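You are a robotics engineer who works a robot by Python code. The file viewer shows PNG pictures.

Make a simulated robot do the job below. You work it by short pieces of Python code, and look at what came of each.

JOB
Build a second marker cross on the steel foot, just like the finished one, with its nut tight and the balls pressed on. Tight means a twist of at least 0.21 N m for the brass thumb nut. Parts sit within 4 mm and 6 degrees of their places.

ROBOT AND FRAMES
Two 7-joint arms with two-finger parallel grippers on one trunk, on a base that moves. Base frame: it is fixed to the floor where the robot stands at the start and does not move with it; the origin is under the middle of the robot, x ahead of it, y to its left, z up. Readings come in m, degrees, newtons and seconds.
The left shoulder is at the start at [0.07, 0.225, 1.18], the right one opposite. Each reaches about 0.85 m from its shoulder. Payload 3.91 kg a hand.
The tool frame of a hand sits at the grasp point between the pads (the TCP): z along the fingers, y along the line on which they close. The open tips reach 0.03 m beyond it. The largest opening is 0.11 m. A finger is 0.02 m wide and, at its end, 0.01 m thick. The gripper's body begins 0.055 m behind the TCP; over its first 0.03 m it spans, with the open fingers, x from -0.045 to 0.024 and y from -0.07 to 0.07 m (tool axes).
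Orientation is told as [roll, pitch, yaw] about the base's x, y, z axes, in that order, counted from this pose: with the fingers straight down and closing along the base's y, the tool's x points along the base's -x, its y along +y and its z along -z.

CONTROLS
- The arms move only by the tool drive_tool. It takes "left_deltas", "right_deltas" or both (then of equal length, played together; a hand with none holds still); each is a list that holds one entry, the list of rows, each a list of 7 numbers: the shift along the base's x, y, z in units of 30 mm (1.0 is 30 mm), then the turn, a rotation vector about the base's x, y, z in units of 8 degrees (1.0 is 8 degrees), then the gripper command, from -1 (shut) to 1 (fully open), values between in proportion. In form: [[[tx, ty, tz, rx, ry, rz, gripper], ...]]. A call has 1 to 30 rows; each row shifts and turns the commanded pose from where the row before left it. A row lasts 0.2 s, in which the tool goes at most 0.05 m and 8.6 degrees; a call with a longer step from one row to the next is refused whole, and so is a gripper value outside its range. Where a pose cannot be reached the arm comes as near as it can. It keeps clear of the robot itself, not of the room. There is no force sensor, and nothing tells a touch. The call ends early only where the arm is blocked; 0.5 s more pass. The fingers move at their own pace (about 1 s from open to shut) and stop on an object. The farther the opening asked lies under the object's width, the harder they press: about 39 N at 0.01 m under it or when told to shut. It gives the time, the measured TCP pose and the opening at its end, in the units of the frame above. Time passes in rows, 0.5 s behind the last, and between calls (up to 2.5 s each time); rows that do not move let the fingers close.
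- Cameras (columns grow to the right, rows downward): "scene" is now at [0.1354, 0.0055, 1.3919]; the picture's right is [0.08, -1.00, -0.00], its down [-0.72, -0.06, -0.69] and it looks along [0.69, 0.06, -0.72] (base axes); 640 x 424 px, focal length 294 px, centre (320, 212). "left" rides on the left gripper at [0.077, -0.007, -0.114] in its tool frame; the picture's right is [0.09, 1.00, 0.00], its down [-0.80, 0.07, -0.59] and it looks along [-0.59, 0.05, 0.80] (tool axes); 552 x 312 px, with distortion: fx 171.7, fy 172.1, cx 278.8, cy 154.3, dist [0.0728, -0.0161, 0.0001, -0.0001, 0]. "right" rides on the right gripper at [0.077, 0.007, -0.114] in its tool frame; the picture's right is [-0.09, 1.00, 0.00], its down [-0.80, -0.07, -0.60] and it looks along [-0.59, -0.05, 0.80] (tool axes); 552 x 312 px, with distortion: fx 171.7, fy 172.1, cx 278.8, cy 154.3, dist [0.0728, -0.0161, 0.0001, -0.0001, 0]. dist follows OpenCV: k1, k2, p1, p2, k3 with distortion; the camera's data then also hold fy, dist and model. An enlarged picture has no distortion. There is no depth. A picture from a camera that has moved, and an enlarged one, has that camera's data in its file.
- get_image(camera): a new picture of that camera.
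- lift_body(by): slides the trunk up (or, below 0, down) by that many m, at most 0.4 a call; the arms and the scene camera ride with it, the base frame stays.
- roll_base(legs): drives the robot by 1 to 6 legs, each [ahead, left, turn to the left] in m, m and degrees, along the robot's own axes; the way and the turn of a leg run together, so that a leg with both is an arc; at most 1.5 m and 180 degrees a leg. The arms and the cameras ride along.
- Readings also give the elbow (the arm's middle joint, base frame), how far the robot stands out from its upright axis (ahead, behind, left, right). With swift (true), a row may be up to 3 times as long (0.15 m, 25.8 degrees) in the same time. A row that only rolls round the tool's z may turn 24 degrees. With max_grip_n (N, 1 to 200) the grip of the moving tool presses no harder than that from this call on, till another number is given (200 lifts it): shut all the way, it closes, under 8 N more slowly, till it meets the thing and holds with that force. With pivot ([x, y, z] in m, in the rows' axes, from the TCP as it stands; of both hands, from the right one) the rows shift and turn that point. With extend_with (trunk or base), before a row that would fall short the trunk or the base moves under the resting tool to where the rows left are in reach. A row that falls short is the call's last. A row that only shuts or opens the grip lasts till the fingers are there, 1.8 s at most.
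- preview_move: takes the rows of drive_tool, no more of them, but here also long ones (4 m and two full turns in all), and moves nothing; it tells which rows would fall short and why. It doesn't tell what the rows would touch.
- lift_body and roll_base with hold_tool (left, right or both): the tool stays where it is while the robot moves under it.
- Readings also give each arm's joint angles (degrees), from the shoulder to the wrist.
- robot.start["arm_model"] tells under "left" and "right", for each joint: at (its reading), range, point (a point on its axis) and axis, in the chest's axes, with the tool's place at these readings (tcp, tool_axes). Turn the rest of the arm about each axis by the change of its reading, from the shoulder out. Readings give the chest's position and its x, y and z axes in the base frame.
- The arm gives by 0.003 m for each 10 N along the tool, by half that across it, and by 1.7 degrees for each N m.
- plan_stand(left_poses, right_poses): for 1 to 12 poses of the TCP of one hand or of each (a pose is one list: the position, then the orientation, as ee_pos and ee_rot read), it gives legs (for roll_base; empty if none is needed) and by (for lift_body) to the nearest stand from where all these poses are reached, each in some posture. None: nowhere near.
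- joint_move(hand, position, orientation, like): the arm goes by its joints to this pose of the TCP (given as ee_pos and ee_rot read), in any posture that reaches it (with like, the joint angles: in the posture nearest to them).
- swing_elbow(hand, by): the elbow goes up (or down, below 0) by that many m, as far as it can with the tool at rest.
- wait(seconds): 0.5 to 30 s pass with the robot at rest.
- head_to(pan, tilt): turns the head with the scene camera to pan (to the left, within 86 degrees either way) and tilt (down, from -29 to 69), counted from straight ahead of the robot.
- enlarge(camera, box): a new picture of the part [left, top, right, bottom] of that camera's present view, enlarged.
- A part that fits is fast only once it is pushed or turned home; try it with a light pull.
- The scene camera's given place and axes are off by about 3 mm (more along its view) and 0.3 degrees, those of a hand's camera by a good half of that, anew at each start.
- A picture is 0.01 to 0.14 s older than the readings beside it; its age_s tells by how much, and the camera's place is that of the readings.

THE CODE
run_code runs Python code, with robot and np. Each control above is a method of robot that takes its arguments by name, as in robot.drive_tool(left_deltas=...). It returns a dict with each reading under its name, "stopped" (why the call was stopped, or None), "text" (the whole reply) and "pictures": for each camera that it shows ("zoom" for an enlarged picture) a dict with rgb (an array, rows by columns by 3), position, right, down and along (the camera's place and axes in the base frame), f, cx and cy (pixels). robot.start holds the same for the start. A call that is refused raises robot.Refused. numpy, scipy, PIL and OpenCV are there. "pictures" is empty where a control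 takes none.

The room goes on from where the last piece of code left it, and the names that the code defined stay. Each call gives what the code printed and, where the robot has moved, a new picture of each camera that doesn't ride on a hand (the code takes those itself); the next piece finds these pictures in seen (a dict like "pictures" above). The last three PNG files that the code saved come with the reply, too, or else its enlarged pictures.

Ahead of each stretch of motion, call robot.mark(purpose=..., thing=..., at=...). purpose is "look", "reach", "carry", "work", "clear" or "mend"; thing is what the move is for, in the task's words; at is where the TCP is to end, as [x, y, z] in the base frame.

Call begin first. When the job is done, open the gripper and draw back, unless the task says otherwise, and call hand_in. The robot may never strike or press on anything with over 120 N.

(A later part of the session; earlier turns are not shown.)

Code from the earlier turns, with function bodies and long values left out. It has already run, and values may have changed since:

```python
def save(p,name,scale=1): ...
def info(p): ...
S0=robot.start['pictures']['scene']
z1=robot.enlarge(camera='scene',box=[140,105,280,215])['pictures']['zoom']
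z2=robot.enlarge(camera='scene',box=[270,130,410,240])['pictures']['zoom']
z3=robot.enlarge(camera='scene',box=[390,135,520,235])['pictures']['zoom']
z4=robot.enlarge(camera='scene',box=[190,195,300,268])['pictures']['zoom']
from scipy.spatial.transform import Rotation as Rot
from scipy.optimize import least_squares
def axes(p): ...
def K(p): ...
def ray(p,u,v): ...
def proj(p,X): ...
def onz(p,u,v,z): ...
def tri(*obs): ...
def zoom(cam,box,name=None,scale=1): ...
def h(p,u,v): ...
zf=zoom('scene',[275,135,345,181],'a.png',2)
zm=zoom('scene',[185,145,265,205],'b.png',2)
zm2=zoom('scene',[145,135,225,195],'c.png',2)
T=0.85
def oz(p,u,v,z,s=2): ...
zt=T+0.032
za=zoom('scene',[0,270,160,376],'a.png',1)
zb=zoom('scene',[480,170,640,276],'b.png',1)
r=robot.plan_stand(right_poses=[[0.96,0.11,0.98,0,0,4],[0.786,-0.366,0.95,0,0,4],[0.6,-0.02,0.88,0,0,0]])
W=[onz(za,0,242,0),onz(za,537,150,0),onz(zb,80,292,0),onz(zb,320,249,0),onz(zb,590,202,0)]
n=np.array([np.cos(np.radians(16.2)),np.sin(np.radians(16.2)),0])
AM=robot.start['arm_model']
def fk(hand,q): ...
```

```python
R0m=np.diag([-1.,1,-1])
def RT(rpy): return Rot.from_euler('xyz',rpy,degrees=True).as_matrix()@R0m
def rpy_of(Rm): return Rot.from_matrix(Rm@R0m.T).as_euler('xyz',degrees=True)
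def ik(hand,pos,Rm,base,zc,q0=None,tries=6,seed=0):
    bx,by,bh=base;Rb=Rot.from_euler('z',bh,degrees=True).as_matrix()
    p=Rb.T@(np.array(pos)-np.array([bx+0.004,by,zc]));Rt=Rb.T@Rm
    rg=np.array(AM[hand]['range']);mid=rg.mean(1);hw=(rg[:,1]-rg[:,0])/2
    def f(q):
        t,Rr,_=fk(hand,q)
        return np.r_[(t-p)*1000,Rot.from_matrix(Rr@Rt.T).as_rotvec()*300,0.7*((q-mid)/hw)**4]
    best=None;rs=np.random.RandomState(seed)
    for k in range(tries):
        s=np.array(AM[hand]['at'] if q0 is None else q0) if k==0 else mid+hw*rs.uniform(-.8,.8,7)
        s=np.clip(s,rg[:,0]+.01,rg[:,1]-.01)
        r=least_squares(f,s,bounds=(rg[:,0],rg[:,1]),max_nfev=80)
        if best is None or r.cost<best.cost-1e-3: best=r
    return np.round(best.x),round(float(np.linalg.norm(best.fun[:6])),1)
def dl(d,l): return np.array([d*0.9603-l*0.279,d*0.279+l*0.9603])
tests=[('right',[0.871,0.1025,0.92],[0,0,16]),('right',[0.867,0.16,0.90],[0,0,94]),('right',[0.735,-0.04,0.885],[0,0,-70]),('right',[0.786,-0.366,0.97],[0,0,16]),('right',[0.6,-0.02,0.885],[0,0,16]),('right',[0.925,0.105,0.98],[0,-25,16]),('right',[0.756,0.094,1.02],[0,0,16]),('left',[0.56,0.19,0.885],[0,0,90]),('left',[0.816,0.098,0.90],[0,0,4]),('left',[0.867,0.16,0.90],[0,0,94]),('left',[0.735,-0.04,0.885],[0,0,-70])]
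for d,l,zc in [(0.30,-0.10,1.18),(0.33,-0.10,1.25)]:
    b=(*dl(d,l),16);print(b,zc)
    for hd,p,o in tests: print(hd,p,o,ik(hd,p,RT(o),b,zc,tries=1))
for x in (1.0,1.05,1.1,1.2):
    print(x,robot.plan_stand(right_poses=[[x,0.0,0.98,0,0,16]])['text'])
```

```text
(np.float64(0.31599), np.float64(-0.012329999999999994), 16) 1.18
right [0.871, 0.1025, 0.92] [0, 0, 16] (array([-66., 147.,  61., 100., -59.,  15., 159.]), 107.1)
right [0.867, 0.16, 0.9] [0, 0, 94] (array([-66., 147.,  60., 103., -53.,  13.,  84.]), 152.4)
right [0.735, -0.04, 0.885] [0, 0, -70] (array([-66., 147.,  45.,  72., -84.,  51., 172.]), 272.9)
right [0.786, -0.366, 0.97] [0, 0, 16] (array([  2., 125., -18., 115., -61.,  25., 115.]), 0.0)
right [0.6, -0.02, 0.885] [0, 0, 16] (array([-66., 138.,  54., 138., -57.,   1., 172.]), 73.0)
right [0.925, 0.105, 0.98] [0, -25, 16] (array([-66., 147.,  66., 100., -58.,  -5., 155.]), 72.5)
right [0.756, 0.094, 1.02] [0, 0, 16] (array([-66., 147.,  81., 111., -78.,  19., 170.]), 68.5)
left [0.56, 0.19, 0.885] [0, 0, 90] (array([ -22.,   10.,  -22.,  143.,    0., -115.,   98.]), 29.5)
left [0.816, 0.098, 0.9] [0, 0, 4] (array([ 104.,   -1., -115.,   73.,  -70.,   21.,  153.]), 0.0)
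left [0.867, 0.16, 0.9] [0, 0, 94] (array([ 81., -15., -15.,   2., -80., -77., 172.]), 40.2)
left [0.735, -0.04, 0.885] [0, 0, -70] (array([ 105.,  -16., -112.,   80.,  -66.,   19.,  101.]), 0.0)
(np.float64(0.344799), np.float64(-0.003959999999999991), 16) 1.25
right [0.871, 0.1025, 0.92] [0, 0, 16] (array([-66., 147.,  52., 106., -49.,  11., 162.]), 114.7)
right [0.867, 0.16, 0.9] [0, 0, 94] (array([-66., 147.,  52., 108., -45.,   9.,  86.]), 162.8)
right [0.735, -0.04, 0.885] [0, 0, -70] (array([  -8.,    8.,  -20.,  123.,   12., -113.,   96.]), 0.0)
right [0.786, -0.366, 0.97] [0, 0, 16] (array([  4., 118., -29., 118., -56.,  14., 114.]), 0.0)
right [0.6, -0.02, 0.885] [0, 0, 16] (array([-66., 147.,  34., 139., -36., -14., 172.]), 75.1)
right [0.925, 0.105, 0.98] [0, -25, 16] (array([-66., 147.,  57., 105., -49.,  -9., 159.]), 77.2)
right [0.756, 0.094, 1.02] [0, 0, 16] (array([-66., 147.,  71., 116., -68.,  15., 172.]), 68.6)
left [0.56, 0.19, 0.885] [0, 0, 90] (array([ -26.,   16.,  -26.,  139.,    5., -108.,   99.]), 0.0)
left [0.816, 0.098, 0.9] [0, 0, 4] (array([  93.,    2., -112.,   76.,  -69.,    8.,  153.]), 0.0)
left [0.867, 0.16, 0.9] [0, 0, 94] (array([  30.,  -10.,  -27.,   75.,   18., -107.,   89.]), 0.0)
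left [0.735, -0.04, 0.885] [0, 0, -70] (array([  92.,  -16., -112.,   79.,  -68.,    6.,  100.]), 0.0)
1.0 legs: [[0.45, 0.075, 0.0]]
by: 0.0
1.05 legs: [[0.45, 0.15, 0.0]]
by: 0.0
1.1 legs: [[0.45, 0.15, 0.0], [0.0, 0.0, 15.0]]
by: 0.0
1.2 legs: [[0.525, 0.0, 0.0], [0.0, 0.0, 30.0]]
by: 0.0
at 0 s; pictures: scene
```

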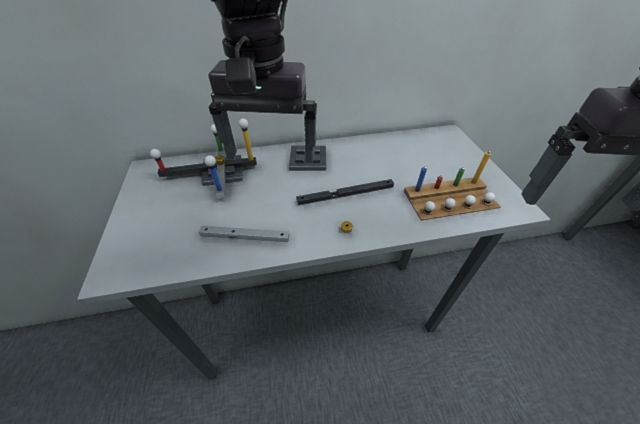

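```python
import time
def fkj(hand,q):
    m=AM[hand];Rm=np.eye(3);t=np.zeros(3);pts=[];ax=[]
    for i in range(7):
        a=AXS[hand][i];p=PTS[hand][i]
        pts.append(Rm@p+t);ax.append(Rm@a)
        th=np.radians(q[i]-m['at'][i]);Kx=KXS[hand][i]
        Ri=np.eye(3)+np.sin(th)*Kx+(1-np.cos(th))*Kx@Kx
        t=Rm@(p-Ri@p)+t;Rm=Rm@Ri
    tcp=Rm@np.array(m['tcp'])+t
    J=np.array([np.r_[np.cross(a,tcp-p),a] for a,p in zip(ax,pts)]).T
    return tcp,Rm@np.array(m['tool_axes']).T,J,pts
AXS={hd:[np.array(a)/np.linalg.norm(a) for a in AM[hd]['axis']] for hd in AM}
PTS={hd:[np.array(a) for a in AM[hd]['point']] for hd in AM}
KXS={hd:[np.array([[0,-a[2],a[1]],[a[2],0,-a[0]],[-a[1],a[0],0]]) for a in AXS[hd]] for hd in AM}
def ik2(hand,pos,Rm,base,zc,q0,it=80):
    bx,by,bh=base;Rb=Rot.from_euler('z',bh,degrees=True).as_matrix()
    p=Rb.T@(np.array(pos)-np.array([bx+0.004,by,zc]));Rt=Rb.T@Rm
    rg=np.array(AM[hand]['range']);mid=rg.mean(1);hw=(rg[:,1]-rg[:,0])/2
    q=np.array(q0,float)
    for k in range(it):
        t,Rr,J,pts=fkj(hand,q)
        e=np.r_[p-t,Rot.from_matrix(Rt@Rr.T).as_rotvec()*0.2];J=J.copy();J[3:]*=0.2
        Jp=J.T@np.linalg.inv(J@J.T+1e-5*np.eye(6))
        g=-0.15*((q-mid)/hw)**9/np.radians(hw) if k<it-8 else np.zeros(7)
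        dq=Jp@e+(np.eye(7)-Jp@J)@g
        s=np.abs(dq).max()
        if s>0.25: dq*=0.25/s
        q=np.clip(q+np.degrees(dq),rg[:,0],rg[:,1])
    t,Rr,J,pts=fkj(hand,q)
    err=np.linalg.norm(np.r_[p-t,Rot.from_matrix(Rt@Rr.T).as_rotvec()*0.2])*1000
    return np.round(q).astype(int).tolist(),round(float(err),1),round(float(pts[3][2]+zc),2)
tests=[('nut on stud 30',[0.871,0.1025,0.915],[0,0,30]),('nut on stud 120',[0.871,0.1025,0.915],[0,0,120]),('black place',[0.867,0.16,0.90],[0,0,94]),('black place hi',[0.82,0.10,1.03],[0,0,94]),('black pick',[0.735,-0.04,0.885],[0,0,-70]),('black hole',[0.767,-0.13,0.91],[0,0,30]),('yellow rack',[0.786,-0.366,0.97],[0,0,30]),('ball rack',[0.673,-0.225,0.89],[0,0,30]),('nut',[0.6,-0.02,0.885],[0,0,60]),('green',[0.925,0.105,0.98],[0,-25,25]),('blue',[0.756,0.094,1.02],[0,0,30])]
for d,l,zc in [(0.30,-0.06,1.18),(0.30,-0.06,1.36)]:
    b=(*dl(d,l),16);print(b,zc)
    for nm,p,o in tests:
        print(nm.ljust(16),ik2('right',p,RT(o),b,zc,[100,10,115,80,-70,20,140]),ik2('right',p,RT(o),b,zc,[100,10,-115,80,-70,20,140]),ik2('right',p,RT(o),b,zc,[10,10,-20,90,0,-95,-100 if o[2]>0 else 100]))
```

```text
(np.float64(0.30483), np.float64(0.026082000000000008), 16) 1.18
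nut on stud 30   ([138, -23, 147, 93, 32, 45, 172], 269.5, 1.38) ([107, 12, -121, 73, -68, 24, 137], 0.0, 1.26) ([36, -6, -19, 83, 12, -115, -6], 20.7, 0.95)
nut on stud 120  ([124, -23, 147, 82, 52, 32, 125], 136.0, 1.32) ([109, 11, -124, 74, -66, 26, 49], 0.0, 1.27) ([35, -8, -16, 83, 6, -115, -92], 19.5, 0.95)
black place      ([119, -23, 147, 75, 52, 33, 159], 173.7, 1.3) ([104, 0, -123, 62, -67, 28, 75], 0.0, 1.25) ([39, -11, -24, 73, 18, -114, -69], 0.0, 0.97)
black place hi   ([145, -23, 147, 96, 62, 37, 153], 160.6, 1.4) ([128, 13, -125, 88, -67, 38, 84], 0.0, 1.36) ([42, -11, -16, 97, 4, -115, -61], 119.6, 0.98)
black pick       ([170, 86, 147, 144, -65, 19, 172], 405.8, 1.19) ([80, 48, -84, 120, -84, -12, 172], 267.2, 1.14) ([1, 1, -8, 125, 2, -115, 93], 55.0, 0.88)
black hole       ([137, -23, 147, 123, 41, 18, 172], 21.8, 1.37) ([120, 61, -127, 120, -74, 7, 131], 0.0, 1.25) ([5, 3, 8, 125, 3, -115, -24], 79.3, 0.88)
yellow rack      ([144, 8, 127, 111, 29, 36, 135], 0.0, 1.41) ([90, 93, -77, 101, -84, 2, 84], 108.0, 1.19) ([18, 18, 42, 114, 2, -115, -60], 114.9, 0.92)
ball rack        ([137, -12, 141, 140, 34, 7, 146], 0.0, 1.39) ([87, 94, -94, 137, -84, -5, 118], 7.6, 1.18) ([-16, -1, 24, 141, 9, -115, -45], 56.5, 0.89)
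nut              ([160, -23, 147, 144, 39, 3, 153], 260.6, 1.44) ([109, 36, -117, 142, -68, -2, 148], 0.0, 1.26) ([-16, 14, -29, 144, 9, -115, -20], 43.4, 0.89)
green            ([148, -23, 147, 104, 27, 21, 172], 279.7, 1.41) ([108, 26, -108, 86, -65, -3, 142], 0.0, 1.26) ([38, 0, -25, 91, 37, -105, -20], 0.0, 0.96)
blue             ([169, -23, 147, 126, 44, 33, 172], 247.1, 1.45) ([128, 19, -117, 103, -69, 32, 158], 0.0, 1.35) ([34, -11, -22, 111, 5, -115, 7], 150.7, 0.95)
(np.float64(0.30483), np.float64(0.026082000000000008), 16) 1.36
nut on stud 30   ([108, -23, 147, 72, 20, 39, 172], 264.5, 1.43) ([80, 7, -114, 53, -64, 7, 125], 0.0, 1.3) ([29, -10, -20, 61, 40, -92, -32], 0.0, 1.11)
nut on stud 120  ([96, -23, 147, 65, 37, 26, 123], 102.8, 1.37) ([83, 6, -120, 54, -60, 11, 39], 0.0, 1.31) ([26, -7, -15, 66, 5, -93, -92], 0.0, 1.1)
black place      ([89, -23, 147, 52, 36, 32, 156], 112.9, 1.34) ([77, -8, -121, 33, -62, 16, 61], 0.0, 1.28) ([32, -13, -19, 53, 9, -87, -65], 0.0, 1.13)
black place hi   ([124, -23, 147, 99, 43, 20, 146], 214.6, 1.5) ([101, 15, -120, 83, -64, 14, 81], 0.0, 1.41) ([23, -4, -23, 91, 14, -114, -68], 0.0, 1.09)
black pick       ([170, 147, 147, 105, -84, -54, 172], 265.3, 1.1) ([-4, -10, 12, 99, -66, -99, 139], 0.0, 1.06) ([-10, 2, -8, 105, 2, -95, 92], 0.0, 1.06)
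black hole       ([104, -21, 147, 106, 33, 0, 172], 44.2, 1.42) ([79, 57, -113, 103, -59, -13, 119], 0.0, 1.32) ([-7, 7, -3, 106, 38, -101, -47], 0.0, 1.06)
yellow rack      ([111, 15, 135, 100, 37, 13, 144], 0.0, 1.45) ([89, 89, -114, 95, -66, -2, 82], 0.0, 1.35) ([1, 10, 37, 101, 22, -109, -72], 0.0, 1.07)
ball rack        ([96, -12, 145, 118, 38, -17, 161], 0.0, 1.37) ([68, 80, -113, 117, -50, -22, 105], 0.0, 1.33) ([-24, -2, 13, 117, 44, -94, -71], 0.0, 1.08)
nut              ([118, -23, 147, 144, 7, -26, 172], 388.9, 1.48) ([70, 37, -117, 117, -61, -31, 122], 0.0, 1.27) ([-23, 18, -35, 120, 37, -91, -42], 0.0, 1.09)
green            ([123, -23, 147, 94, 16, 9, 172], 310.5, 1.5) ([83, 24, -106, 76, -51, -18, 130], 0.0, 1.32) ([21, -10, -14, 80, 30, -77, -23], 0.0, 1.09)
blue             ([143, -23, 147, 126, 28, 15, 172], 318.6, 1.57) ([97, 19, -114, 97, -68, 5, 153], 0.0, 1.39) ([14, 0, -30, 103, 17, -115, 0], 6.0, 1.07)
at 0 s; pictures: none, as the robot has not moved
```

```python
robot.mark(purpose='look',thing='table and parts',at=[0.4218,-0.29,1.1669])
r=robot.head_to(pan=-10,tilt=62);print(r['text'])
```

```text
time_s: 1.2
left_ee_pos: [0.501, 0.113, 1.1542]
left_ee_rot: [0.1, 0.1, 0.1]
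left_gripper_width: 0.1102
left_joint angles: [141.0, 17.2, -121.9, 84.9, -83.8, 48.6, 146.3]
left_elbow: [0.2615, 0.2956, 1.3967]
right_ee_pos: [0.4221, -0.2899, 1.1671]
right_ee_rot: [0.1, 0.0, 0.0]
right_gripper_width: 0.1101
right_joint angles: [-10.1, 144.7, 28.4, 107.0, -77.9, 53.3, 132.8]
right_elbow: [0.1317, -0.3903, 1.4244]
trunk travel left (down, up): [-0.675, 0.265]
robot x, y, heading: [0.0027, 0.0001, 0.3]
stands out: [0.553, 0.265, 0.374, 0.471]
chest position: [0.0045, -0.0011, 1.1788]
chest axes: [[1.0, 0.0, -0.0037], [0.0, 1.0, 0.0008], [0.0037, -0.0008, 1.0]]
head pan, tilt: [-10.0, 62.0]
at 1 s; pictures: scene
```

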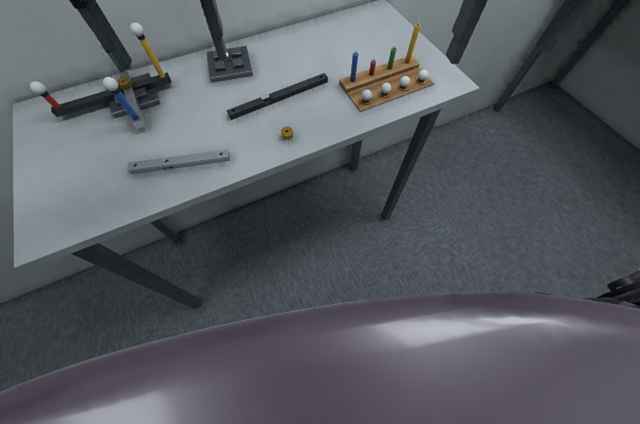

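```python
S1=seen['scene']
tests=[('nut -80',[0.871,0.1025,0.915],[0,0,-80]),('nut 110',[0.871,0.1025,0.915],[0,0,110]),('black place',[0.867,0.16,0.90],[0,0,94]),('black place hi',[0.84,0.13,0.96],[0,0,94]),('black pick',[0.735,-0.04,0.885],[0,0,-70]),('black hole',[0.767,-0.13,0.91],[0,0,16]),('yellow rack',[0.786,-0.366,0.97],[0,0,16]),('yellow rack hi',[0.786,-0.366,1.02],[0,0,16]),('ball rack',[0.673,-0.225,0.89],[0,0,16]),('ball rack hi',[0.72,-0.385,0.96],[0,0,16]),('nut',[0.6,-0.02,0.885],[0,0,16]),('green',[0.925,0.105,0.98],[0,-25,16]),('yellow ball',[0.877,0.018,1.05],[0,0,16]),('blue ball',[0.756,0.094,1.02],[0,0,16]),('grey pick',[0.56,0.19,0.885],[0,0,90]),('grey place',[0.816,0.098,0.90],[0,0,4])]
for d,l,zc in [(0.30,-0.06,1.40),(0.30,-0.01,1.40)]:
    b=(*dl(d,l),16);print(b,zc)
    for nm,p,o in tests:
        print(nm.ljust(16),ik2('right',p,RT(o),b,zc,[10,10,-20,90,0,-95,-o[2]]), ik2('left',p,RT(o),b,zc,[10,10,-20,90,0,-95,o[2]]) if 'grey' in nm else '')
```

```text
(np.float64(0.30483), np.float64(0.026082000000000008), 16) 1.4
nut -80          ([27, -9, -15, 59, 11, -87, 103], 0.0, 1.15) 
nut 110          ([27, -8, -15, 59, 10, -87, -87], 0.0, 1.15) 
black place      ([34, -13, -17, 44, 2, -80, -58], 0.0, 1.17) 
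black place hi   ([24, -9, -22, 69, 16, -95, -70], 0.0, 1.14) 
black pick       ([-10, 1, -10, 98, 14, -89, 83], 0.0, 1.1) 
black hole       ([-9, 0, 6, 101, 10, -93, -17], 0.0, 1.1) 
yellow rack      ([3, 4, 44, 97, 2, -102, -46], 0.0, 1.1) 
yellow rack hi   ([4, 6, 44, 103, 3, -110, -47], 0.0, 1.11) 
ball rack        ([-23, -12, 24, 112, 7, -87, -34], 0.0, 1.12) 
ball rack hi     ([-3, -2, 51, 105, 4, -101, -55], 0.0, 1.1) 
nut              ([-27, 13, -27, 114, 19, -84, 11], 0.0, 1.13) 
green            ([21, -2, -21, 76, 11, -73, 10], 0.0, 1.13) 
yellow ball      ([24, -1, -11, 87, 11, -111, 0], 0.0, 1.13) 
blue ball        ([11, 0, -29, 99, 15, -110, 15], 0.0, 1.11) 
grey pick        ([0, -2, -59, 87, 24, -89, -39], 0.0, 1.1) ([-20, 12, -31, 109, 7, -87, 101], 0.0, 1.12)
grey place       ([16, -7, -20, 71, 13, -88, 20], 0.0, 1.12) ([28, -16, -29, 50, -8, -82, 30], 0.0, 1.16)
(np.float64(0.29088), np.float64(0.07409700000000001), 16) 1.4
nut -80          ([25, -6, -11, 63, 11, -88, 97], 0.0, 1.14) 
nut 110          ([25, -5, -11, 63, 10, -88, -92], 0.0, 1.14) 
black place      ([30, -10, -14, 51, 7, -83, -68], 0.0, 1.16) 
black place hi   ([22, -5, -18, 74, 15, -96, -75], 0.0, 1.13) 
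black pick       ([-10, 0, -1, 99, 11, -89, 76], 0.0, 1.1) 
black hole       ([-6, -1, 15, 99, 8, -93, -23], 0.0, 1.1) 
yellow rack      ([8, 9, 49, 89, -1, -101, -49], 0.0, 1.11) 
yellow rack hi   ([9, 11, 48, 95, 1, -109, -50], 0.0, 1.11) 
ball rack        ([-17, -12, 35, 108, 4, -88, -41], 0.0, 1.11) 
ball rack hi     ([2, 3, 57, 97, 0, -101, -57], 0.0, 1.1) 
nut              ([-32, 7, -15, 116, 17, -83, 0], 0.0, 1.14) 
green            ([19, -1, -13, 79, 9, -73, 4], 0.0, 1.12) 
yellow ball      ([23, 2, -5, 88, 9, -111, -5], 0.0, 1.13) 
blue ball        ([8, 2, -22, 103, 13, -110, 9], 0.0, 1.11) 
grey pick        ([-4, 5, -54, 95, 24, -89, -43], 0.0, 1.1) ([-13, 11, -41, 105, 9, -88, 107], 0.0, 1.11)
grey place       ([14, -4, -15, 74, 13, -89, 14], 0.0, 1.12) ([38, -22, -32, 33, -18, -75, 44], 0.0, 1.2)
at 1 s; pictures: none, as the robot has not moved
```

```python
tgt=dl(0.305,-0.025)
ab=Rot.from_euler('z',-8,degrees=True).as_matrix()[:2,:2]@tgt/0.9968
print(tgt,ab)
robot.mark(purpose='reach',thing='red post',at=[0.754,-0.258,0.99])
r=robot.lift_body(by=0.22);print(r['stopped'])
r=robot.roll_base(legs=[[float(ab[0]),float(ab[1]),16.0]]);print(r['text'])
```

```text
[0.2999 0.0611] [0.3064 0.0188]
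None
time_s: 7.7
left_ee_pos: [0.7536, 0.3071, 1.3719]
left_ee_rot: [0.1, 0.3, 15.9]
left_gripper_width: 0.1102
left_joint angles: [141.2, 17.1, -121.9, 84.7, -84.2, 48.9, 146.0]
left_elbow: [0.4708, 0.4193, 1.6166]
right_ee_pos: [0.7884, -0.1033, 1.3861]
right_ee_rot: [0.1, 0.2, 15.8]
right_gripper_width: 0.1101
right_joint angles: [-9.8, 144.8, 28.3, 107.0, -78.1, 53.6, 132.5]
right_elbow: [0.5289, -0.2783, 1.6446]
trunk travel left (down, up): [-0.893, 0.047]
robot x, y, heading: [0.3009, 0.0607, 15.9]
stands out: [0.555, 0.265, 0.374, 0.47]
chest position: [0.3077, 0.0619, 1.3973]
chest axes: [[0.9619, 0.2735, -0.0048], [-0.2735, 0.9619, 0.0007], [0.0048, 0.0007, 1.0]]
head pan, tilt: [-10.0, 62.0]
at 8 s; pictures: scene
```

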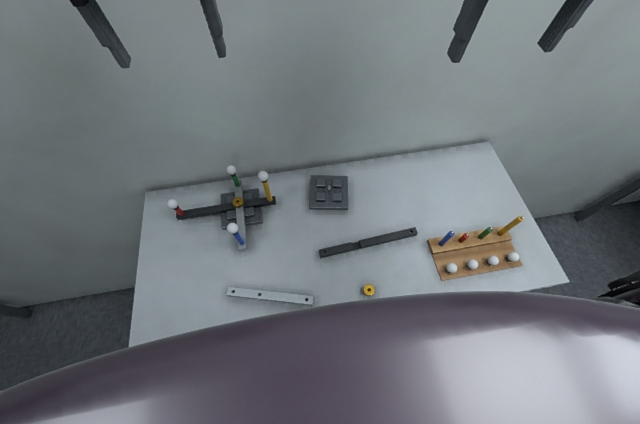

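```python
S2=seen['scene'];print(info(S2))
yf=zoom('scene',[290,165,370,218],'a.png',2)
yr=zoom('scene',[420,208,535,284],'b.png',2)
yb=zoom('scene',[312,215,425,302],'c.png',2)
ym=zoom('scene',[160,160,295,255])
yg=zoom('scene',[220,262,320,328])
```

```text
{'position': [0.4207, 0.0826, 1.5891], 'right': [0.1025, -0.9947, 0.0002], 'down': [-0.8805, -0.0908, -0.4653], 'along': [0.4628, 0.0475, -0.8852], 'f': 293.6, 'cx': 320.0, 'cy': 212.0, 'age_s': 0.046, 'rgb': (424, 640, 3)}
at 8 s; pictures: a.png, b.png, c.png
```

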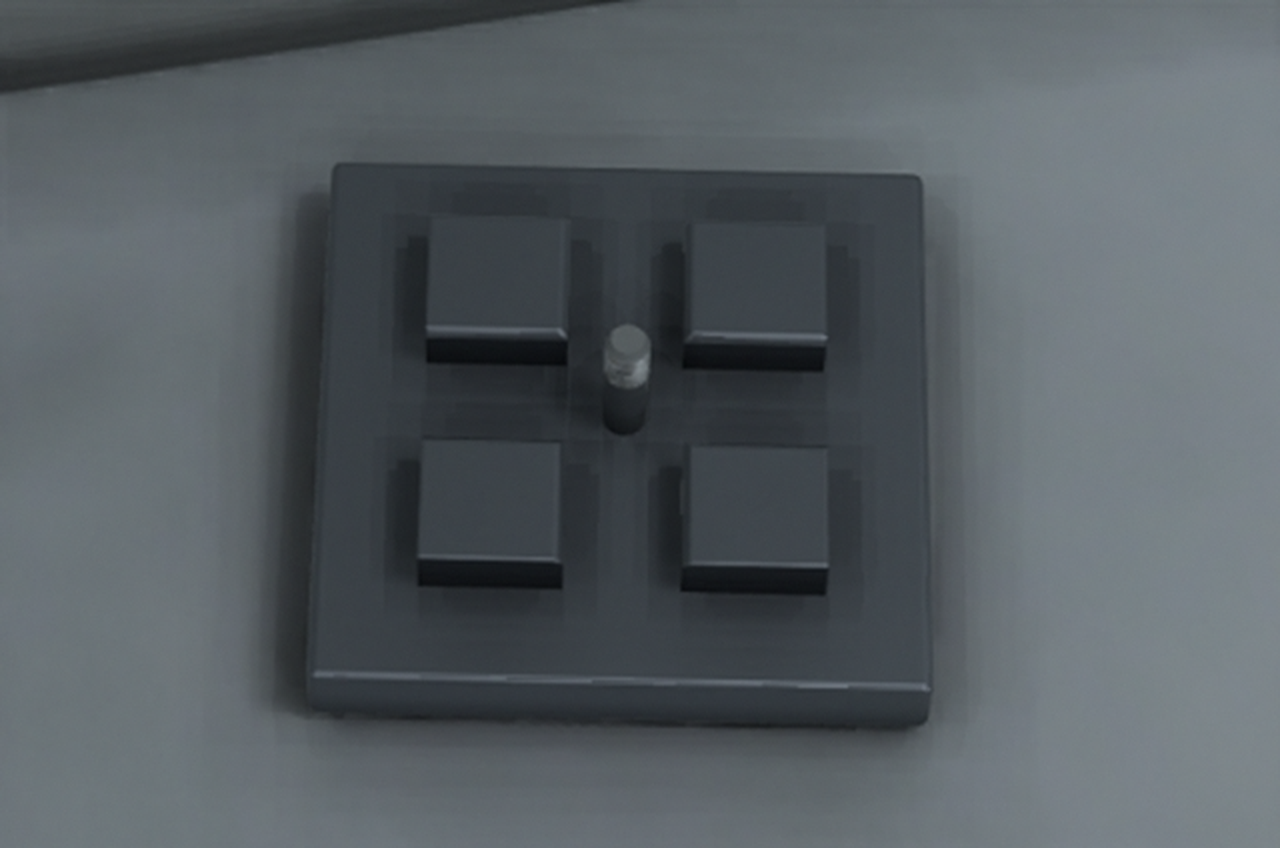

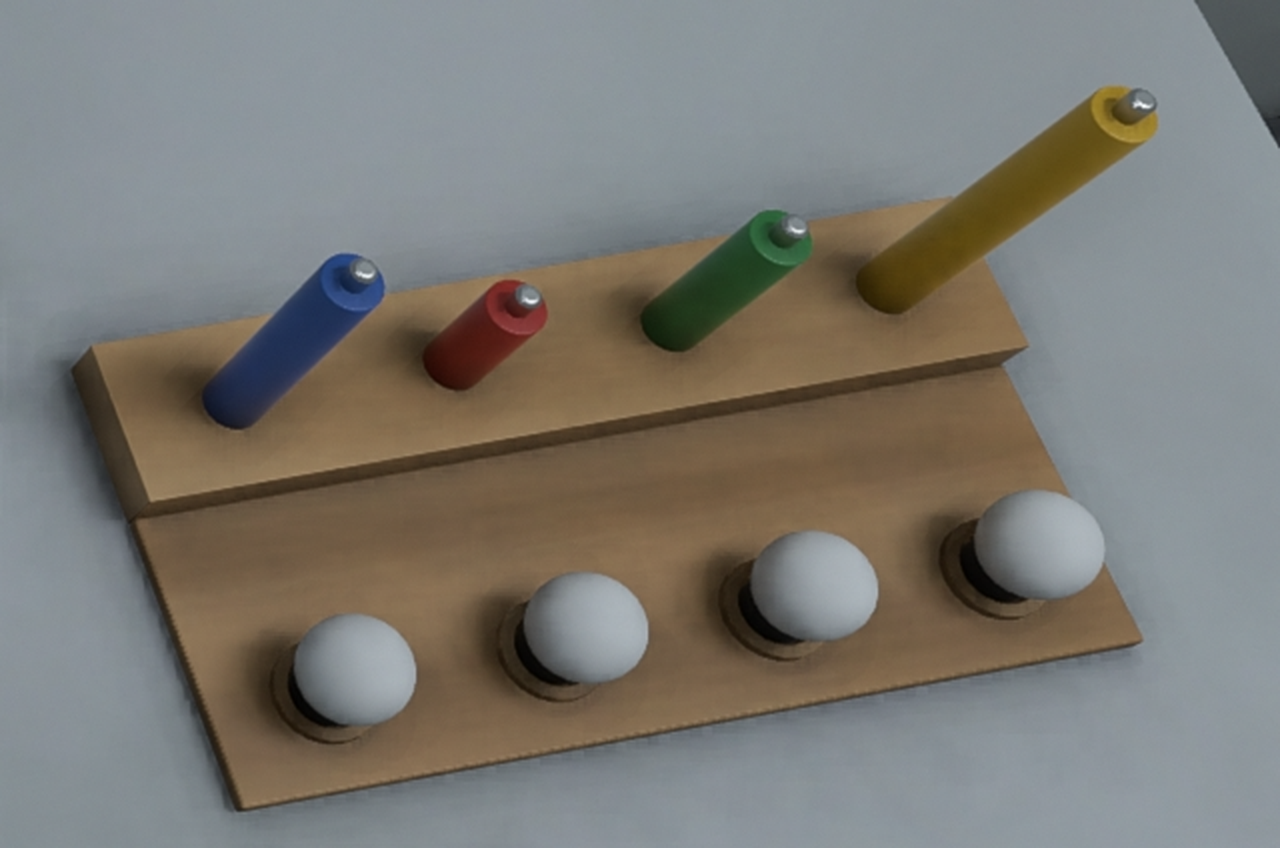

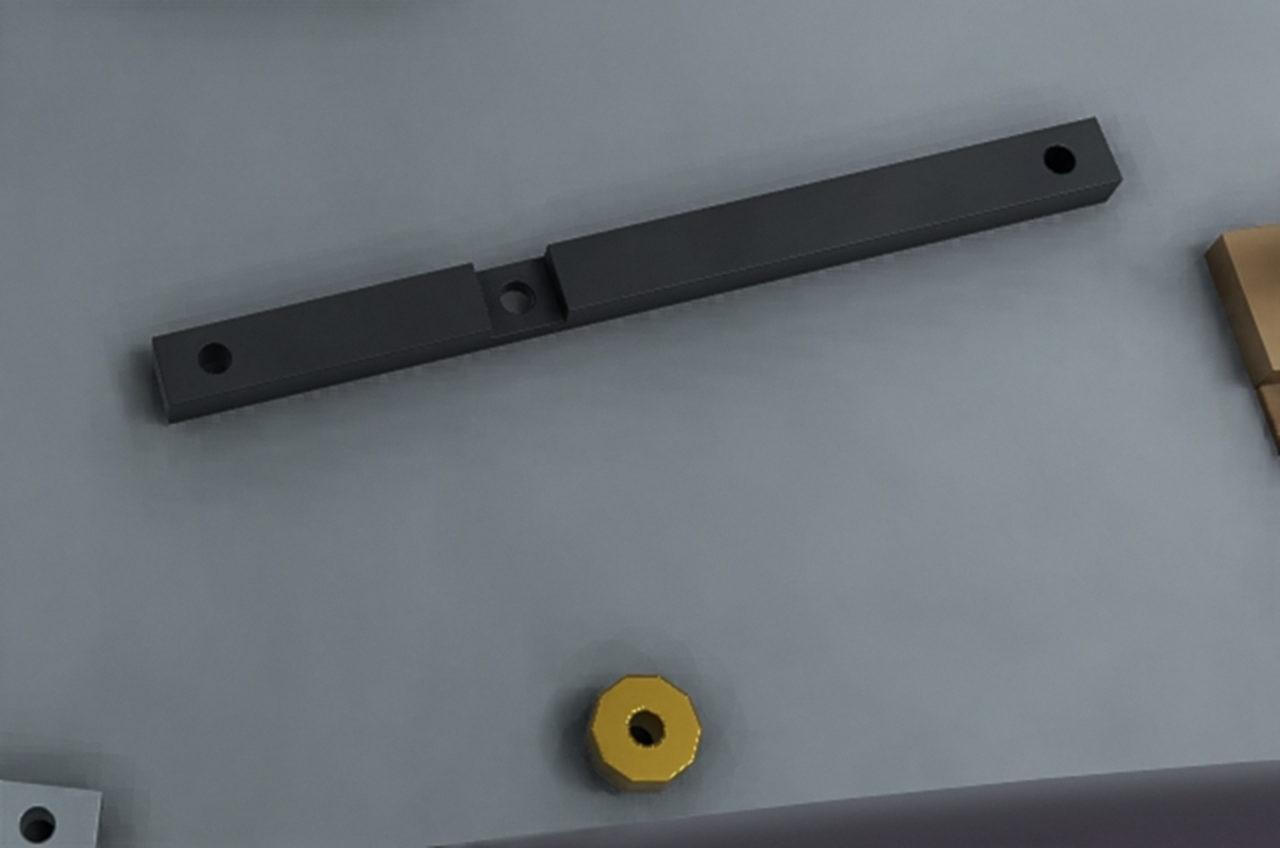

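```python
save(ym,'a.png',2);save(yg,'b.png',2)
print('blk short',tri((z2,175,261),h(yb,215,358)))
print('blk mid',tri((z2,296,247),h(yb,517,298)))
print('blk long',tri((z2,505,200),h(yb,1060,159)))
print('nut',tri((z2,346,367),h(yb,646,728)))
print('grey long',tri((z4,535,228),h(yb,38,824)))
for nm,a,b in [('blue',(192,137),(362,271)),('red',(260,174),(527,297)),('green',(353,141),(793,227)),('yellow',(464,72),(1141,102))]:
    print(nm,tri((z3,*a),h(yr,*b)))
for a,b in [((213,302),(355,670)),((299,289),(586,628)),((384,276),(814,586)),((467,263),(1040,545))]:
    print('ball',tri((z3,*a),h(yr,*b)))
for a,b in [((372,461),(419,555)),((531,461),(561,557)),((389,290),(427,327)),((823,461),(829,565)),((824,205),(827,222)),((396,204),(431,216))]:
    print('block',tri(h(zf,*a),h(yf,*b)))
for a,b in [((254,582),(309,673)),((938,584),(932,686)),((935,198),(922,176)),((299,197),(333,163))]:
    print('foot',tri(h(zf,*a),h(yf,*b)))
```

```text
blk short (array([0.6837, 0.0968, 0.8673]), [0.1, 0.1])
blk mid (array([0.7119, 0.0168, 0.86  ]), [0.2, 0.2])
blk long (array([ 0.7651, -0.1293,  0.8674]), [0.1, 0.1])
nut (array([ 0.5974, -0.0196,  0.8681]), [0.0, 0.0])
grey long (array([0.5588, 0.1288, 0.8666]), [0.1, 0.1])
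blue (array([ 0.7361, -0.2044,  0.9441]), [0.2, 0.2])
red (array([ 0.7512, -0.2569,  0.9076]), [0.1, 0.1])
green (array([ 0.7666, -0.3102,  0.9241]), [0.3, 0.3])
yellow (array([ 0.7821, -0.3637,  0.9663]), [0.1, 0.1])
ball (array([ 0.6705, -0.2232,  0.875 ]), [0.3, 0.3])
ball (array([ 0.6857, -0.276 ,  0.8749]), [0.1, 0.1])
ball (array([ 0.7011, -0.329 ,  0.8749]), [0.2, 0.2])
ball (array([ 0.7161, -0.3816,  0.8755]), [0.2, 0.2])
block (array([0.8306, 0.1354, 0.8771]), [0.0, 0.0])
block (array([0.833 , 0.1104, 0.8768]), [0.3, 0.3])
block (array([0.8779, 0.1392, 0.8771]), [0.0, 0.0])
block (array([0.8358, 0.0637, 0.8775]), [0.2, 0.2])
block (array([0.9074, 0.0692, 0.8778]), [0.0, 0.0])
block (array([0.9007, 0.141 , 0.8786]), [0.1, 0.1])
foot (array([0.8108, 0.1524, 0.8671]), [0.3, 0.3])
foot (array([0.8195, 0.0439, 0.8667]), [0.1, 0.1])
foot (array([0.9267, 0.0518, 0.8673]), [0.3, 0.3])
foot (array([0.9183, 0.1611, 0.8673]), [0.1, 0.1])
at 8 s; pictures: a.png, b.png
```

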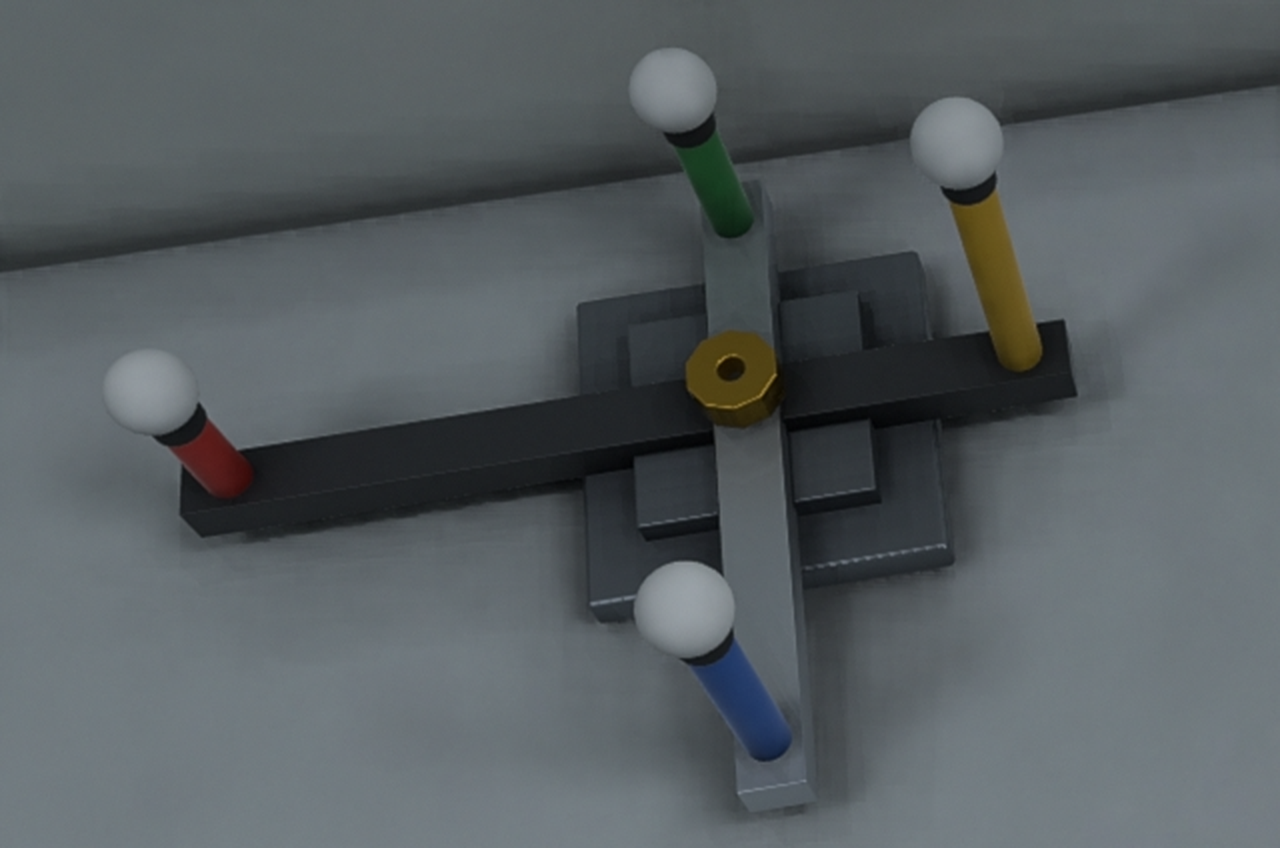

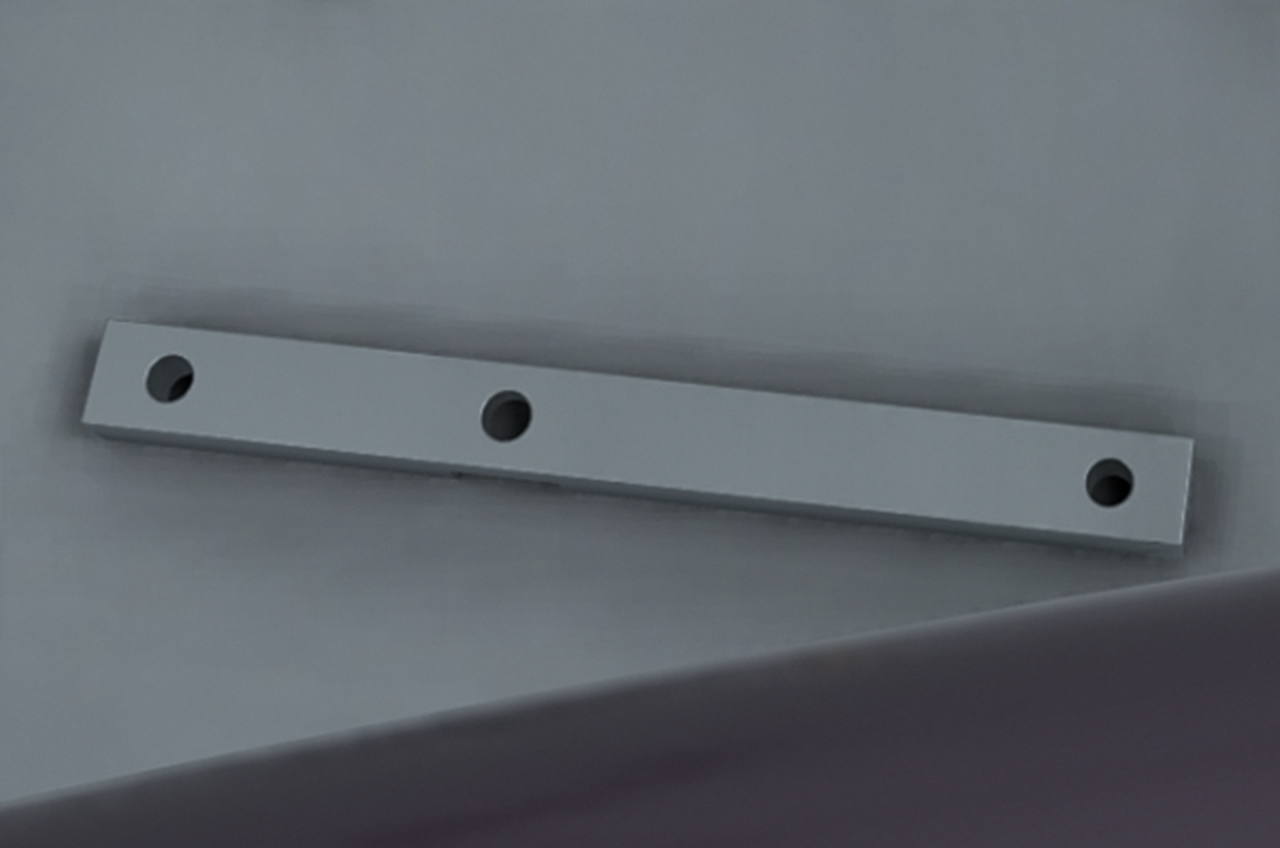

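```python
ST=r
BASE=(0.3037,0.0619,15.87);ZC=1.3973
Rb=Rot.from_euler('z',BASE[2],degrees=True).as_matrix();CH=np.array([0.3077,0.0619,1.3973])
for zt in (1.0,1.05):
    qg=ik2('right',[0.751,-0.257,zt],RT([0,0,16]),BASE,ZC,[10,10,-20,90,0,-95,-16]);print(qg)
q0=np.array(r['right_joint angles']);q1=np.array(qg[0])
for s in np.linspace(0,1,11):
    t,Rr,J,pts=fkj('right',q0+(q1-q0)*s);tb=Rb@t+CH
    print(round(s,1),tb,'d',round(tb@n,3),'dir',Rb@Rr[:,2],'elbow',Rb@pts[3]+CH)
def vert(p,u,v,xy):
    o,d=ray(p,u,v);s=((np.array(xy)-o[:2])@d[:2])/(d[:2]@d[:2]);return o+s*d
for nm,xy,top,bot in [('blue',(0.7361,-0.2044),(352,283),(233,401)),('red',(0.7512,-0.2569),(516,308),(454,361)),('green',(0.7666,-0.3102),(781,238),(673,322)),('yellow',(0.7821,-0.3637),(1125,115),(889,286))]:
    print(nm,vert(yr,top[0]/2,top[1]/2,xy),vert(yr,bot[0]/2,bot[1]/2,xy))
print('stud',vert(yf,627/2,343/2,(0.869,0.1023)),onz(yf,624/2,415/2,0.867))
for a,b in [((110,188),(151,392)),((449,71),(957,142)),((320,215),(685,609)),((339,92),(673,90)),((356,205),(730,368))]:
    print('model',tri((z1,*a),h(ym,*b)))
```

```text
([-6, -1, 33, 113, 9, -108, -42], 0.0, 1.1)
([-3, 1, 34, 118, 6, -115, -40], 7.5, 1.1)
0.0 [ 0.7833 -0.1031  1.3903] d 0.723 dir [ 0.0045  0.0013 -1.    ] elbow [ 0.5342 -0.2782  1.6422]
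0.1 [ 0.8416 -0.1131  1.381 ] d 0.777 dir [ 0.2504  0.1708 -0.953 ] elbow [ 0.5396 -0.3359  1.5948]
0.2 [ 0.8972 -0.1204  1.3857] d 0.828 dir [ 0.5013  0.3235 -0.8025] elbow [ 0.5406 -0.3805  1.5347]
0.3 [ 0.9447 -0.14    1.4016] d 0.868 dir [ 0.7272  0.3821 -0.5702] elbow [ 0.5374 -0.4091  1.4656]
0.4 [ 0.9785 -0.1814  1.4163] d 0.889 dir [ 0.8975  0.2966 -0.3266] elbow [ 0.5302 -0.4199  1.392 ]
0.5 [ 0.9932 -0.2434  1.4123] d 0.886 dir [ 0.9834  0.0749 -0.1654] elbow [ 0.5197 -0.4121  1.3184]
0.6 [ 0.9851 -0.3118  1.3758] d 0.859 dir [ 0.9644 -0.2095 -0.1613] elbow [ 0.5063 -0.3864  1.2494]
0.7 [ 0.9529 -0.3638  1.3039] d 0.814 dir [ 0.8347 -0.4411 -0.3299] elbow [ 0.4908 -0.3444  1.1895]
0.8 [ 0.8994 -0.3774  1.2086] d 0.758 dir [ 0.6085 -0.508  -0.6098] elbow [ 0.4739 -0.2886  1.1424]
0.9 [ 0.831  -0.3402  1.1144] d 0.703 dir [ 0.321  -0.353  -0.8788] elbow [ 0.4562 -0.2228  1.1111]
1.0 [ 0.7575 -0.2567  1.0491] d 0.656 dir [ 0.0234 -0.0056 -0.9997] elbow [ 0.4386 -0.1512  1.0977]
blue [ 0.736  -0.2045  0.9377] [ 0.7362 -0.2042  0.8677]
red [ 0.7511 -0.257   0.9015] [ 0.7514 -0.2568  0.8689]
green [ 0.7665 -0.3103  0.9183] [ 0.7669 -0.3099  0.8689]
yellow [ 0.7819 -0.3638  0.9606] [ 0.7823 -0.3635  0.8678]
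stud [0.869  0.1027 0.8914] [0.8693 0.1025 0.867 ]
model (array([0.7457, 0.4922, 0.9383]), [0.1, 0.1])
model (array([0.8139, 0.2621, 0.9985]), [0.1, 0.1])
model (array([0.6793, 0.3111, 0.975 ]), [0.1, 0.1])
model (array([0.852 , 0.3623, 0.9556]), [0.2, 0.2])
model (array([0.7909, 0.3443, 0.9001]), [0.2, 0.2])
at 8 s; pictures: none, as the robot has not moved
```

```python
def gcmd(w): return float(np.clip(2*w/0.11-1,-1,1))
CMD=dict(p=np.array(ST['right_ee_pos']),R=RT(ST['right_ee_rot']),g=1.0)
def report(r,tag=''):
    global ST
    ST=r
    e=np.array(r['right_ee_pos'])-CMD['p'];er=np.degrees(Rot.from_matrix(RT(r['right_ee_rot'])@CMD['R'].T).as_rotvec())
    print(tag,'t',r['time_s'],'pos',r['right_ee_pos'],'rot',r['right_ee_rot'],'w',r['right_gripper_width'],'err mm',np.round(e*1000,1),'deg',np.round(er,2),'q',r['right_joint angles'],'chest z',r['chest position'][2],'stopped',r['stopped'])
def plan(wps,v=0.035,w=7.0,nmin=1,round_=0.0):
    # wps: list of (pos, rpy or None, opening or None); one eased path through all
    P=[CMD['p']];Rs=[CMD['R']];G=[CMD['g']]
    for wp in wps:
        P.append(np.array(wp[0],float) if wp[0] is not None else P[-1])
        Rs.append(Rs[-1] if len(wp)<2 or wp[1] is None else (RT(wp[1]) if np.ndim(wp[1])==1 else wp[1]))
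        G.append(G[-1] if len(wp)<3 or wp[2] is None else gcmd(wp[2]))
    rv=[Rot.from_matrix(Rs[i+1]@Rs[i].T).as_rotvec() for i in range(len(wps))]
    Ls=np.array([max(np.linalg.norm(P[i+1]-P[i])/v,np.degrees(np.linalg.norm(rv[i]))/w,1e-6) for i in range(len(wps))])
    C=np.r_[0,np.cumsum(Ls)];tot=C[-1]
    N=max(nmin,int(np.ceil(tot+(1.3 if tot>1 else 0))))
    sp=np.minimum(1,np.minimum(np.arange(1,N+1)/2.2,np.arange(N,0,-1)/2.6));s=np.cumsum(sp)/sp.sum()*tot
    def at(x):
        x=min(max(x,0),tot);i=min(np.searchsorted(C,x,side='right')-1,len(wps)-1);u=(x-C[i])/Ls[i]
        return P[i]+u*(P[i+1]-P[i]),Rot.from_rotvec(rv[i]*u).as_matrix()@Rs[i],G[i]+(G[i+1]-G[i])*min(1,u*1.5)
    rows=[];pp,pR=P[0],Rs[0]
    for x in s:
        p,Rm,g=at(x)
        k=min(round_,x,tot-x)
        if k>0: p=np.mean([at(x+k*a)[0] for a in np.linspace(-1,1,7)],axis=0)
        rows.append([*((p-pp)/0.03),*(np.degrees(Rot.from_matrix(Rm@pR.T).as_rotvec())/8),float(np.clip(g,-1,1))]);pp,pR=p,Rm
    rows[-1][6]=G[-1]
    return [[float(a) for a in r_] for r_ in rows]
def run(rows,tag='',**kw):
    for i in range(0,len(rows),30):
        ch=rows[i:i+30]
        r=robot.drive_tool(right_deltas=[ch],**kw)
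        for rw in ch:
            CMD['p']=CMD['p']+np.array(rw[:3])*0.03;CMD['R']=Rot.from_rotvec(np.radians(np.array(rw[3:6])*8)).as_matrix()@CMD['R'];CMD['g']=rw[6]
        report(r,tag)
        if r['stopped']: print(r['text']);break
    return r
def go(*wps,v=0.035,w=7.0,nmin=1,round_=0.0,tag='',**kw): return run(plan(wps,v,w,nmin,round_),tag,**kw)
def grip(w,**kw): return run([[0,0,0,0,0,0,gcmd(w)]],'grip',**kw)
def prev(*wps,**kw): print(robot.preview_move(right_deltas=[plan(wps,**kw)[:30]])['text'])
prev(([0.71,-0.26,1.22],[0,0,16],0.034))
prev(([0.751,-0.257,0.99],[0,0,16],0.034))
```

```text
every row is in reach
every row is in reach
at 8 s; pictures: scene
```

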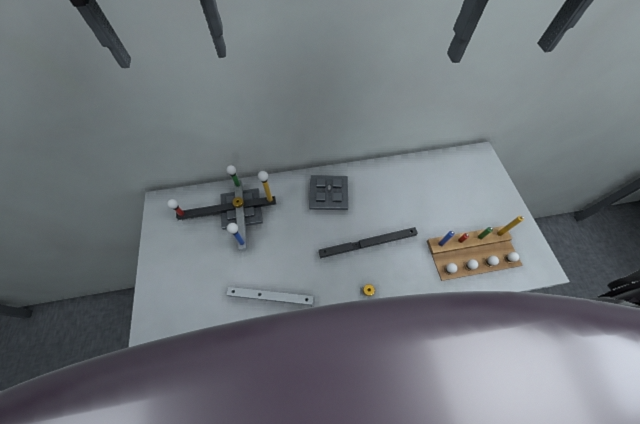

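```python
robot.mark(purpose='reach',thing='red post',at=[0.751,-0.257,0.905])
r=go(([0.73,-0.25,1.15],[0,0,16],0.034),v=0.045);print(r['text'])
```

```text
t 10.4 pos [0.7271, -0.2491, 1.151] rot [0.0, 0.1, 15.8] w 0.0333 err mm [-2.9  0.9  1. ] deg [-0.03  0.1  -0.2 ] q [9.1, 117.5, -21.8, 127.2, -64.4, 14.7, 123.0] chest z 1.397 stopped None
time_s: 10.4
left_ee_pos: [0.753, 0.3065, 1.3735]
left_ee_rot: [0.1, 0.2, 15.9]
left_gripper_width: 0.1102
left_joint angles: [141.3, 17.0, -122.0, 84.4, -84.3, 49.0, 145.6]
left_elbow: [0.4708, 0.4193, 1.6166]
right_ee_pos: [0.7271, -0.2491, 1.151]
right_ee_rot: [0.0, 0.1, 15.8]
right_gripper_width: 0.0333
right_joint angles: [9.1, 117.5, -21.8, 127.2, -64.4, 14.7, 123.0]
right_elbow: [0.4989, -0.3925, 1.5272]
right joints allow a turn about the tool's z of: [50.0, -300.0]
trunk travel left (down, up): [-0.893, 0.047]
robot x, y, heading: [0.3008, 0.0607, 15.9]
stands out: [0.553, 0.265, 0.372, 0.574]
chest position: [0.3056, 0.06, 1.397]
chest axes: [[0.9619, 0.2733, -0.0032], [-0.2733, 0.9619, 0.0015], [0.0035, -0.0005, 1.0]]
head pan, tilt: [-10.0, 62.0]
at 10 s; pictures: scene
```

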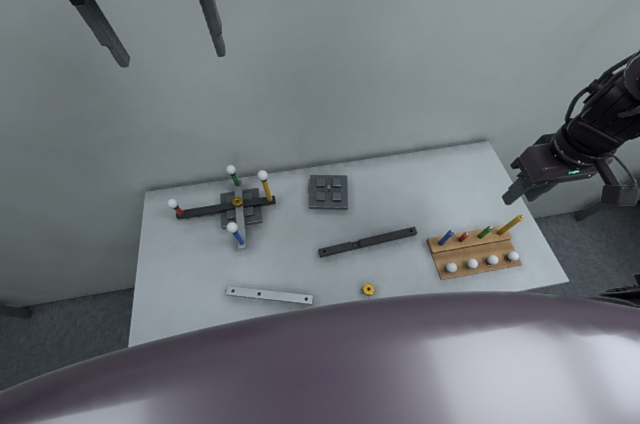

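```python
for pos,o in (([0.76,-0.254,1.06],[0,-10,16]),([0.751,-0.257,1.03],[0,0,16])):
    qg=ik2('right',pos,RT(o),BASE,ZC,[10,10,-20,90,0,-95,-16]);print(qg)
    q0=np.array(ST['right_joint angles']);q1=np.array(qg[0])
    for s in np.linspace(0,1,11):
        t,Rr,J,pts=fkj('right',q0+(q1-q0)*s);tb=Rb@t+CH
        print(round(s,1),tb,'d',round(tb@n,3),'dir',Rb@Rr[:,2],'elbow',Rb@pts[3]+CH)
R1=robot.get_image(camera='right')['pictures']['right'];print(info(R1));save(R1,'a.png',2)
```

```text
([-3, -4, 36, 122, 14, -110, -49], 0.0, 1.1)
0.0 [ 0.7262 -0.2479  1.1557] d 0.628 dir [ 0.0049 -0.0008 -1.    ] elbow [ 0.503  -0.3957  1.5313]
0.1 [ 0.7918 -0.1733  1.1526] d 0.712 dir [ 0.2681  0.1842 -0.9456] elbow [ 0.52   -0.413   1.4742]
0.2 [ 0.8494 -0.1089  1.1813] d 0.785 dir [ 0.5114  0.3447 -0.7872] elbow [ 0.5314 -0.4191  1.4136]
0.3 [ 0.8974 -0.0736  1.2309] d 0.841 dir [ 0.7185  0.4062 -0.5646] elbow [ 0.5369 -0.4138  1.3521]
0.4 [ 0.9341 -0.0773  1.2826] d 0.875 dir [ 0.8746  0.3326 -0.3528] elbow [ 0.536  -0.3974  1.2924]
0.5 [ 0.9564 -0.1171  1.3154] d 0.886 dir [ 0.9622  0.1427 -0.2321] elbow [ 0.5291 -0.3705  1.237 ]
0.6 [ 0.9599 -0.1785  1.314 ] d 0.872 dir [ 0.9628 -0.0941 -0.2536] elbow [ 0.5167 -0.3341  1.1884]
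0.7 [ 0.941  -0.2399  1.2745] d 0.837 dir [ 0.865  -0.2829 -0.4145] elbow [ 0.4995 -0.2897  1.1486]
0.8 [ 0.8985 -0.2797  1.2056] d 0.785 dir [ 0.6753 -0.3387 -0.6552] elbow [ 0.4786 -0.239   1.1194]
0.9 [ 0.8361 -0.284   1.1258] d 0.724 dir [ 0.4248 -0.2199 -0.8782] elbow [ 0.4554 -0.1839  1.102 ]
1.0 [ 0.7619 -0.2502  1.0567] d 0.662 dir [ 0.1673  0.055  -0.9844] elbow [ 0.4312 -0.1266  1.0974]
([-5, 1, 33, 116, 8, -113, -41], 0.0, 1.1)
0.0 [ 0.7262 -0.2479  1.1557] d 0.628 dir [ 0.0049 -0.0008 -1.    ] elbow [ 0.503  -0.3957  1.5313]
0.1 [ 0.7927 -0.1825  1.1509] d 0.71 dir [ 0.2655  0.159  -0.9509] elbow [ 0.5197 -0.4124  1.4765]
0.2 [ 0.8521 -0.1266  1.1732] d 0.783 dir [ 0.5075  0.2943 -0.8098] elbow [ 0.5309 -0.419   1.4184]
0.3 [ 0.9021 -0.0966  1.2132] d 0.839 dir [ 0.7129  0.3391 -0.6139] elbow [ 0.536  -0.4152  1.3593]
0.4 [ 0.9404 -0.1012  1.2541] d 0.875 dir [ 0.8642  0.2616 -0.4299] elbow [ 0.535  -0.4013  1.3015]
0.5 [ 0.9631 -0.1379  1.2779] d 0.886 dir [ 0.9412  0.079  -0.3286] elbow [ 0.5279 -0.3777  1.2473]
0.6 [ 0.9656 -0.1938  1.2713] d 0.873 dir [ 0.9237 -0.1458 -0.3545] elbow [ 0.5152 -0.3452  1.1989]
0.7 [ 0.9441 -0.2496  1.2312] d 0.837 dir [ 0.8    -0.3258 -0.5039] elbow [ 0.4978 -0.3051  1.1583]
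0.8 [ 0.8977 -0.2858  1.1655] d 0.782 dir [ 0.5776 -0.3814 -0.7218] elbow [ 0.4767 -0.2587  1.1272]
0.9 [ 0.8305 -0.2892  1.091 ] d 0.717 dir [ 0.2898 -0.2701 -0.9182] elbow [ 0.4532 -0.2076  1.1067]
1.0 [ 0.7512 -0.2568  1.0274] d 0.65 dir [-0.0063 -0.0047 -1.    ] elbow [ 0.4286 -0.1537  1.0978]
{'position': [0.6515, -0.2633, 1.2657], 'right': [-0.1904, 0.9817, 0.0002], 'down': [0.79, 0.1531, 0.5937], 'along': [0.5828, 0.1133, -0.8047], 'f': 171.7, 'cx': 278.8, 'cy': 154.3, 'fy': 172.1, 'dist': [0.0728, -0.0161, 0.0001, -0.0001, 0.0], 'model': 'radial', 'age_s': 0.046, 'rgb': (312, 552, 3)}
at 10 s; pictures: a.png
```

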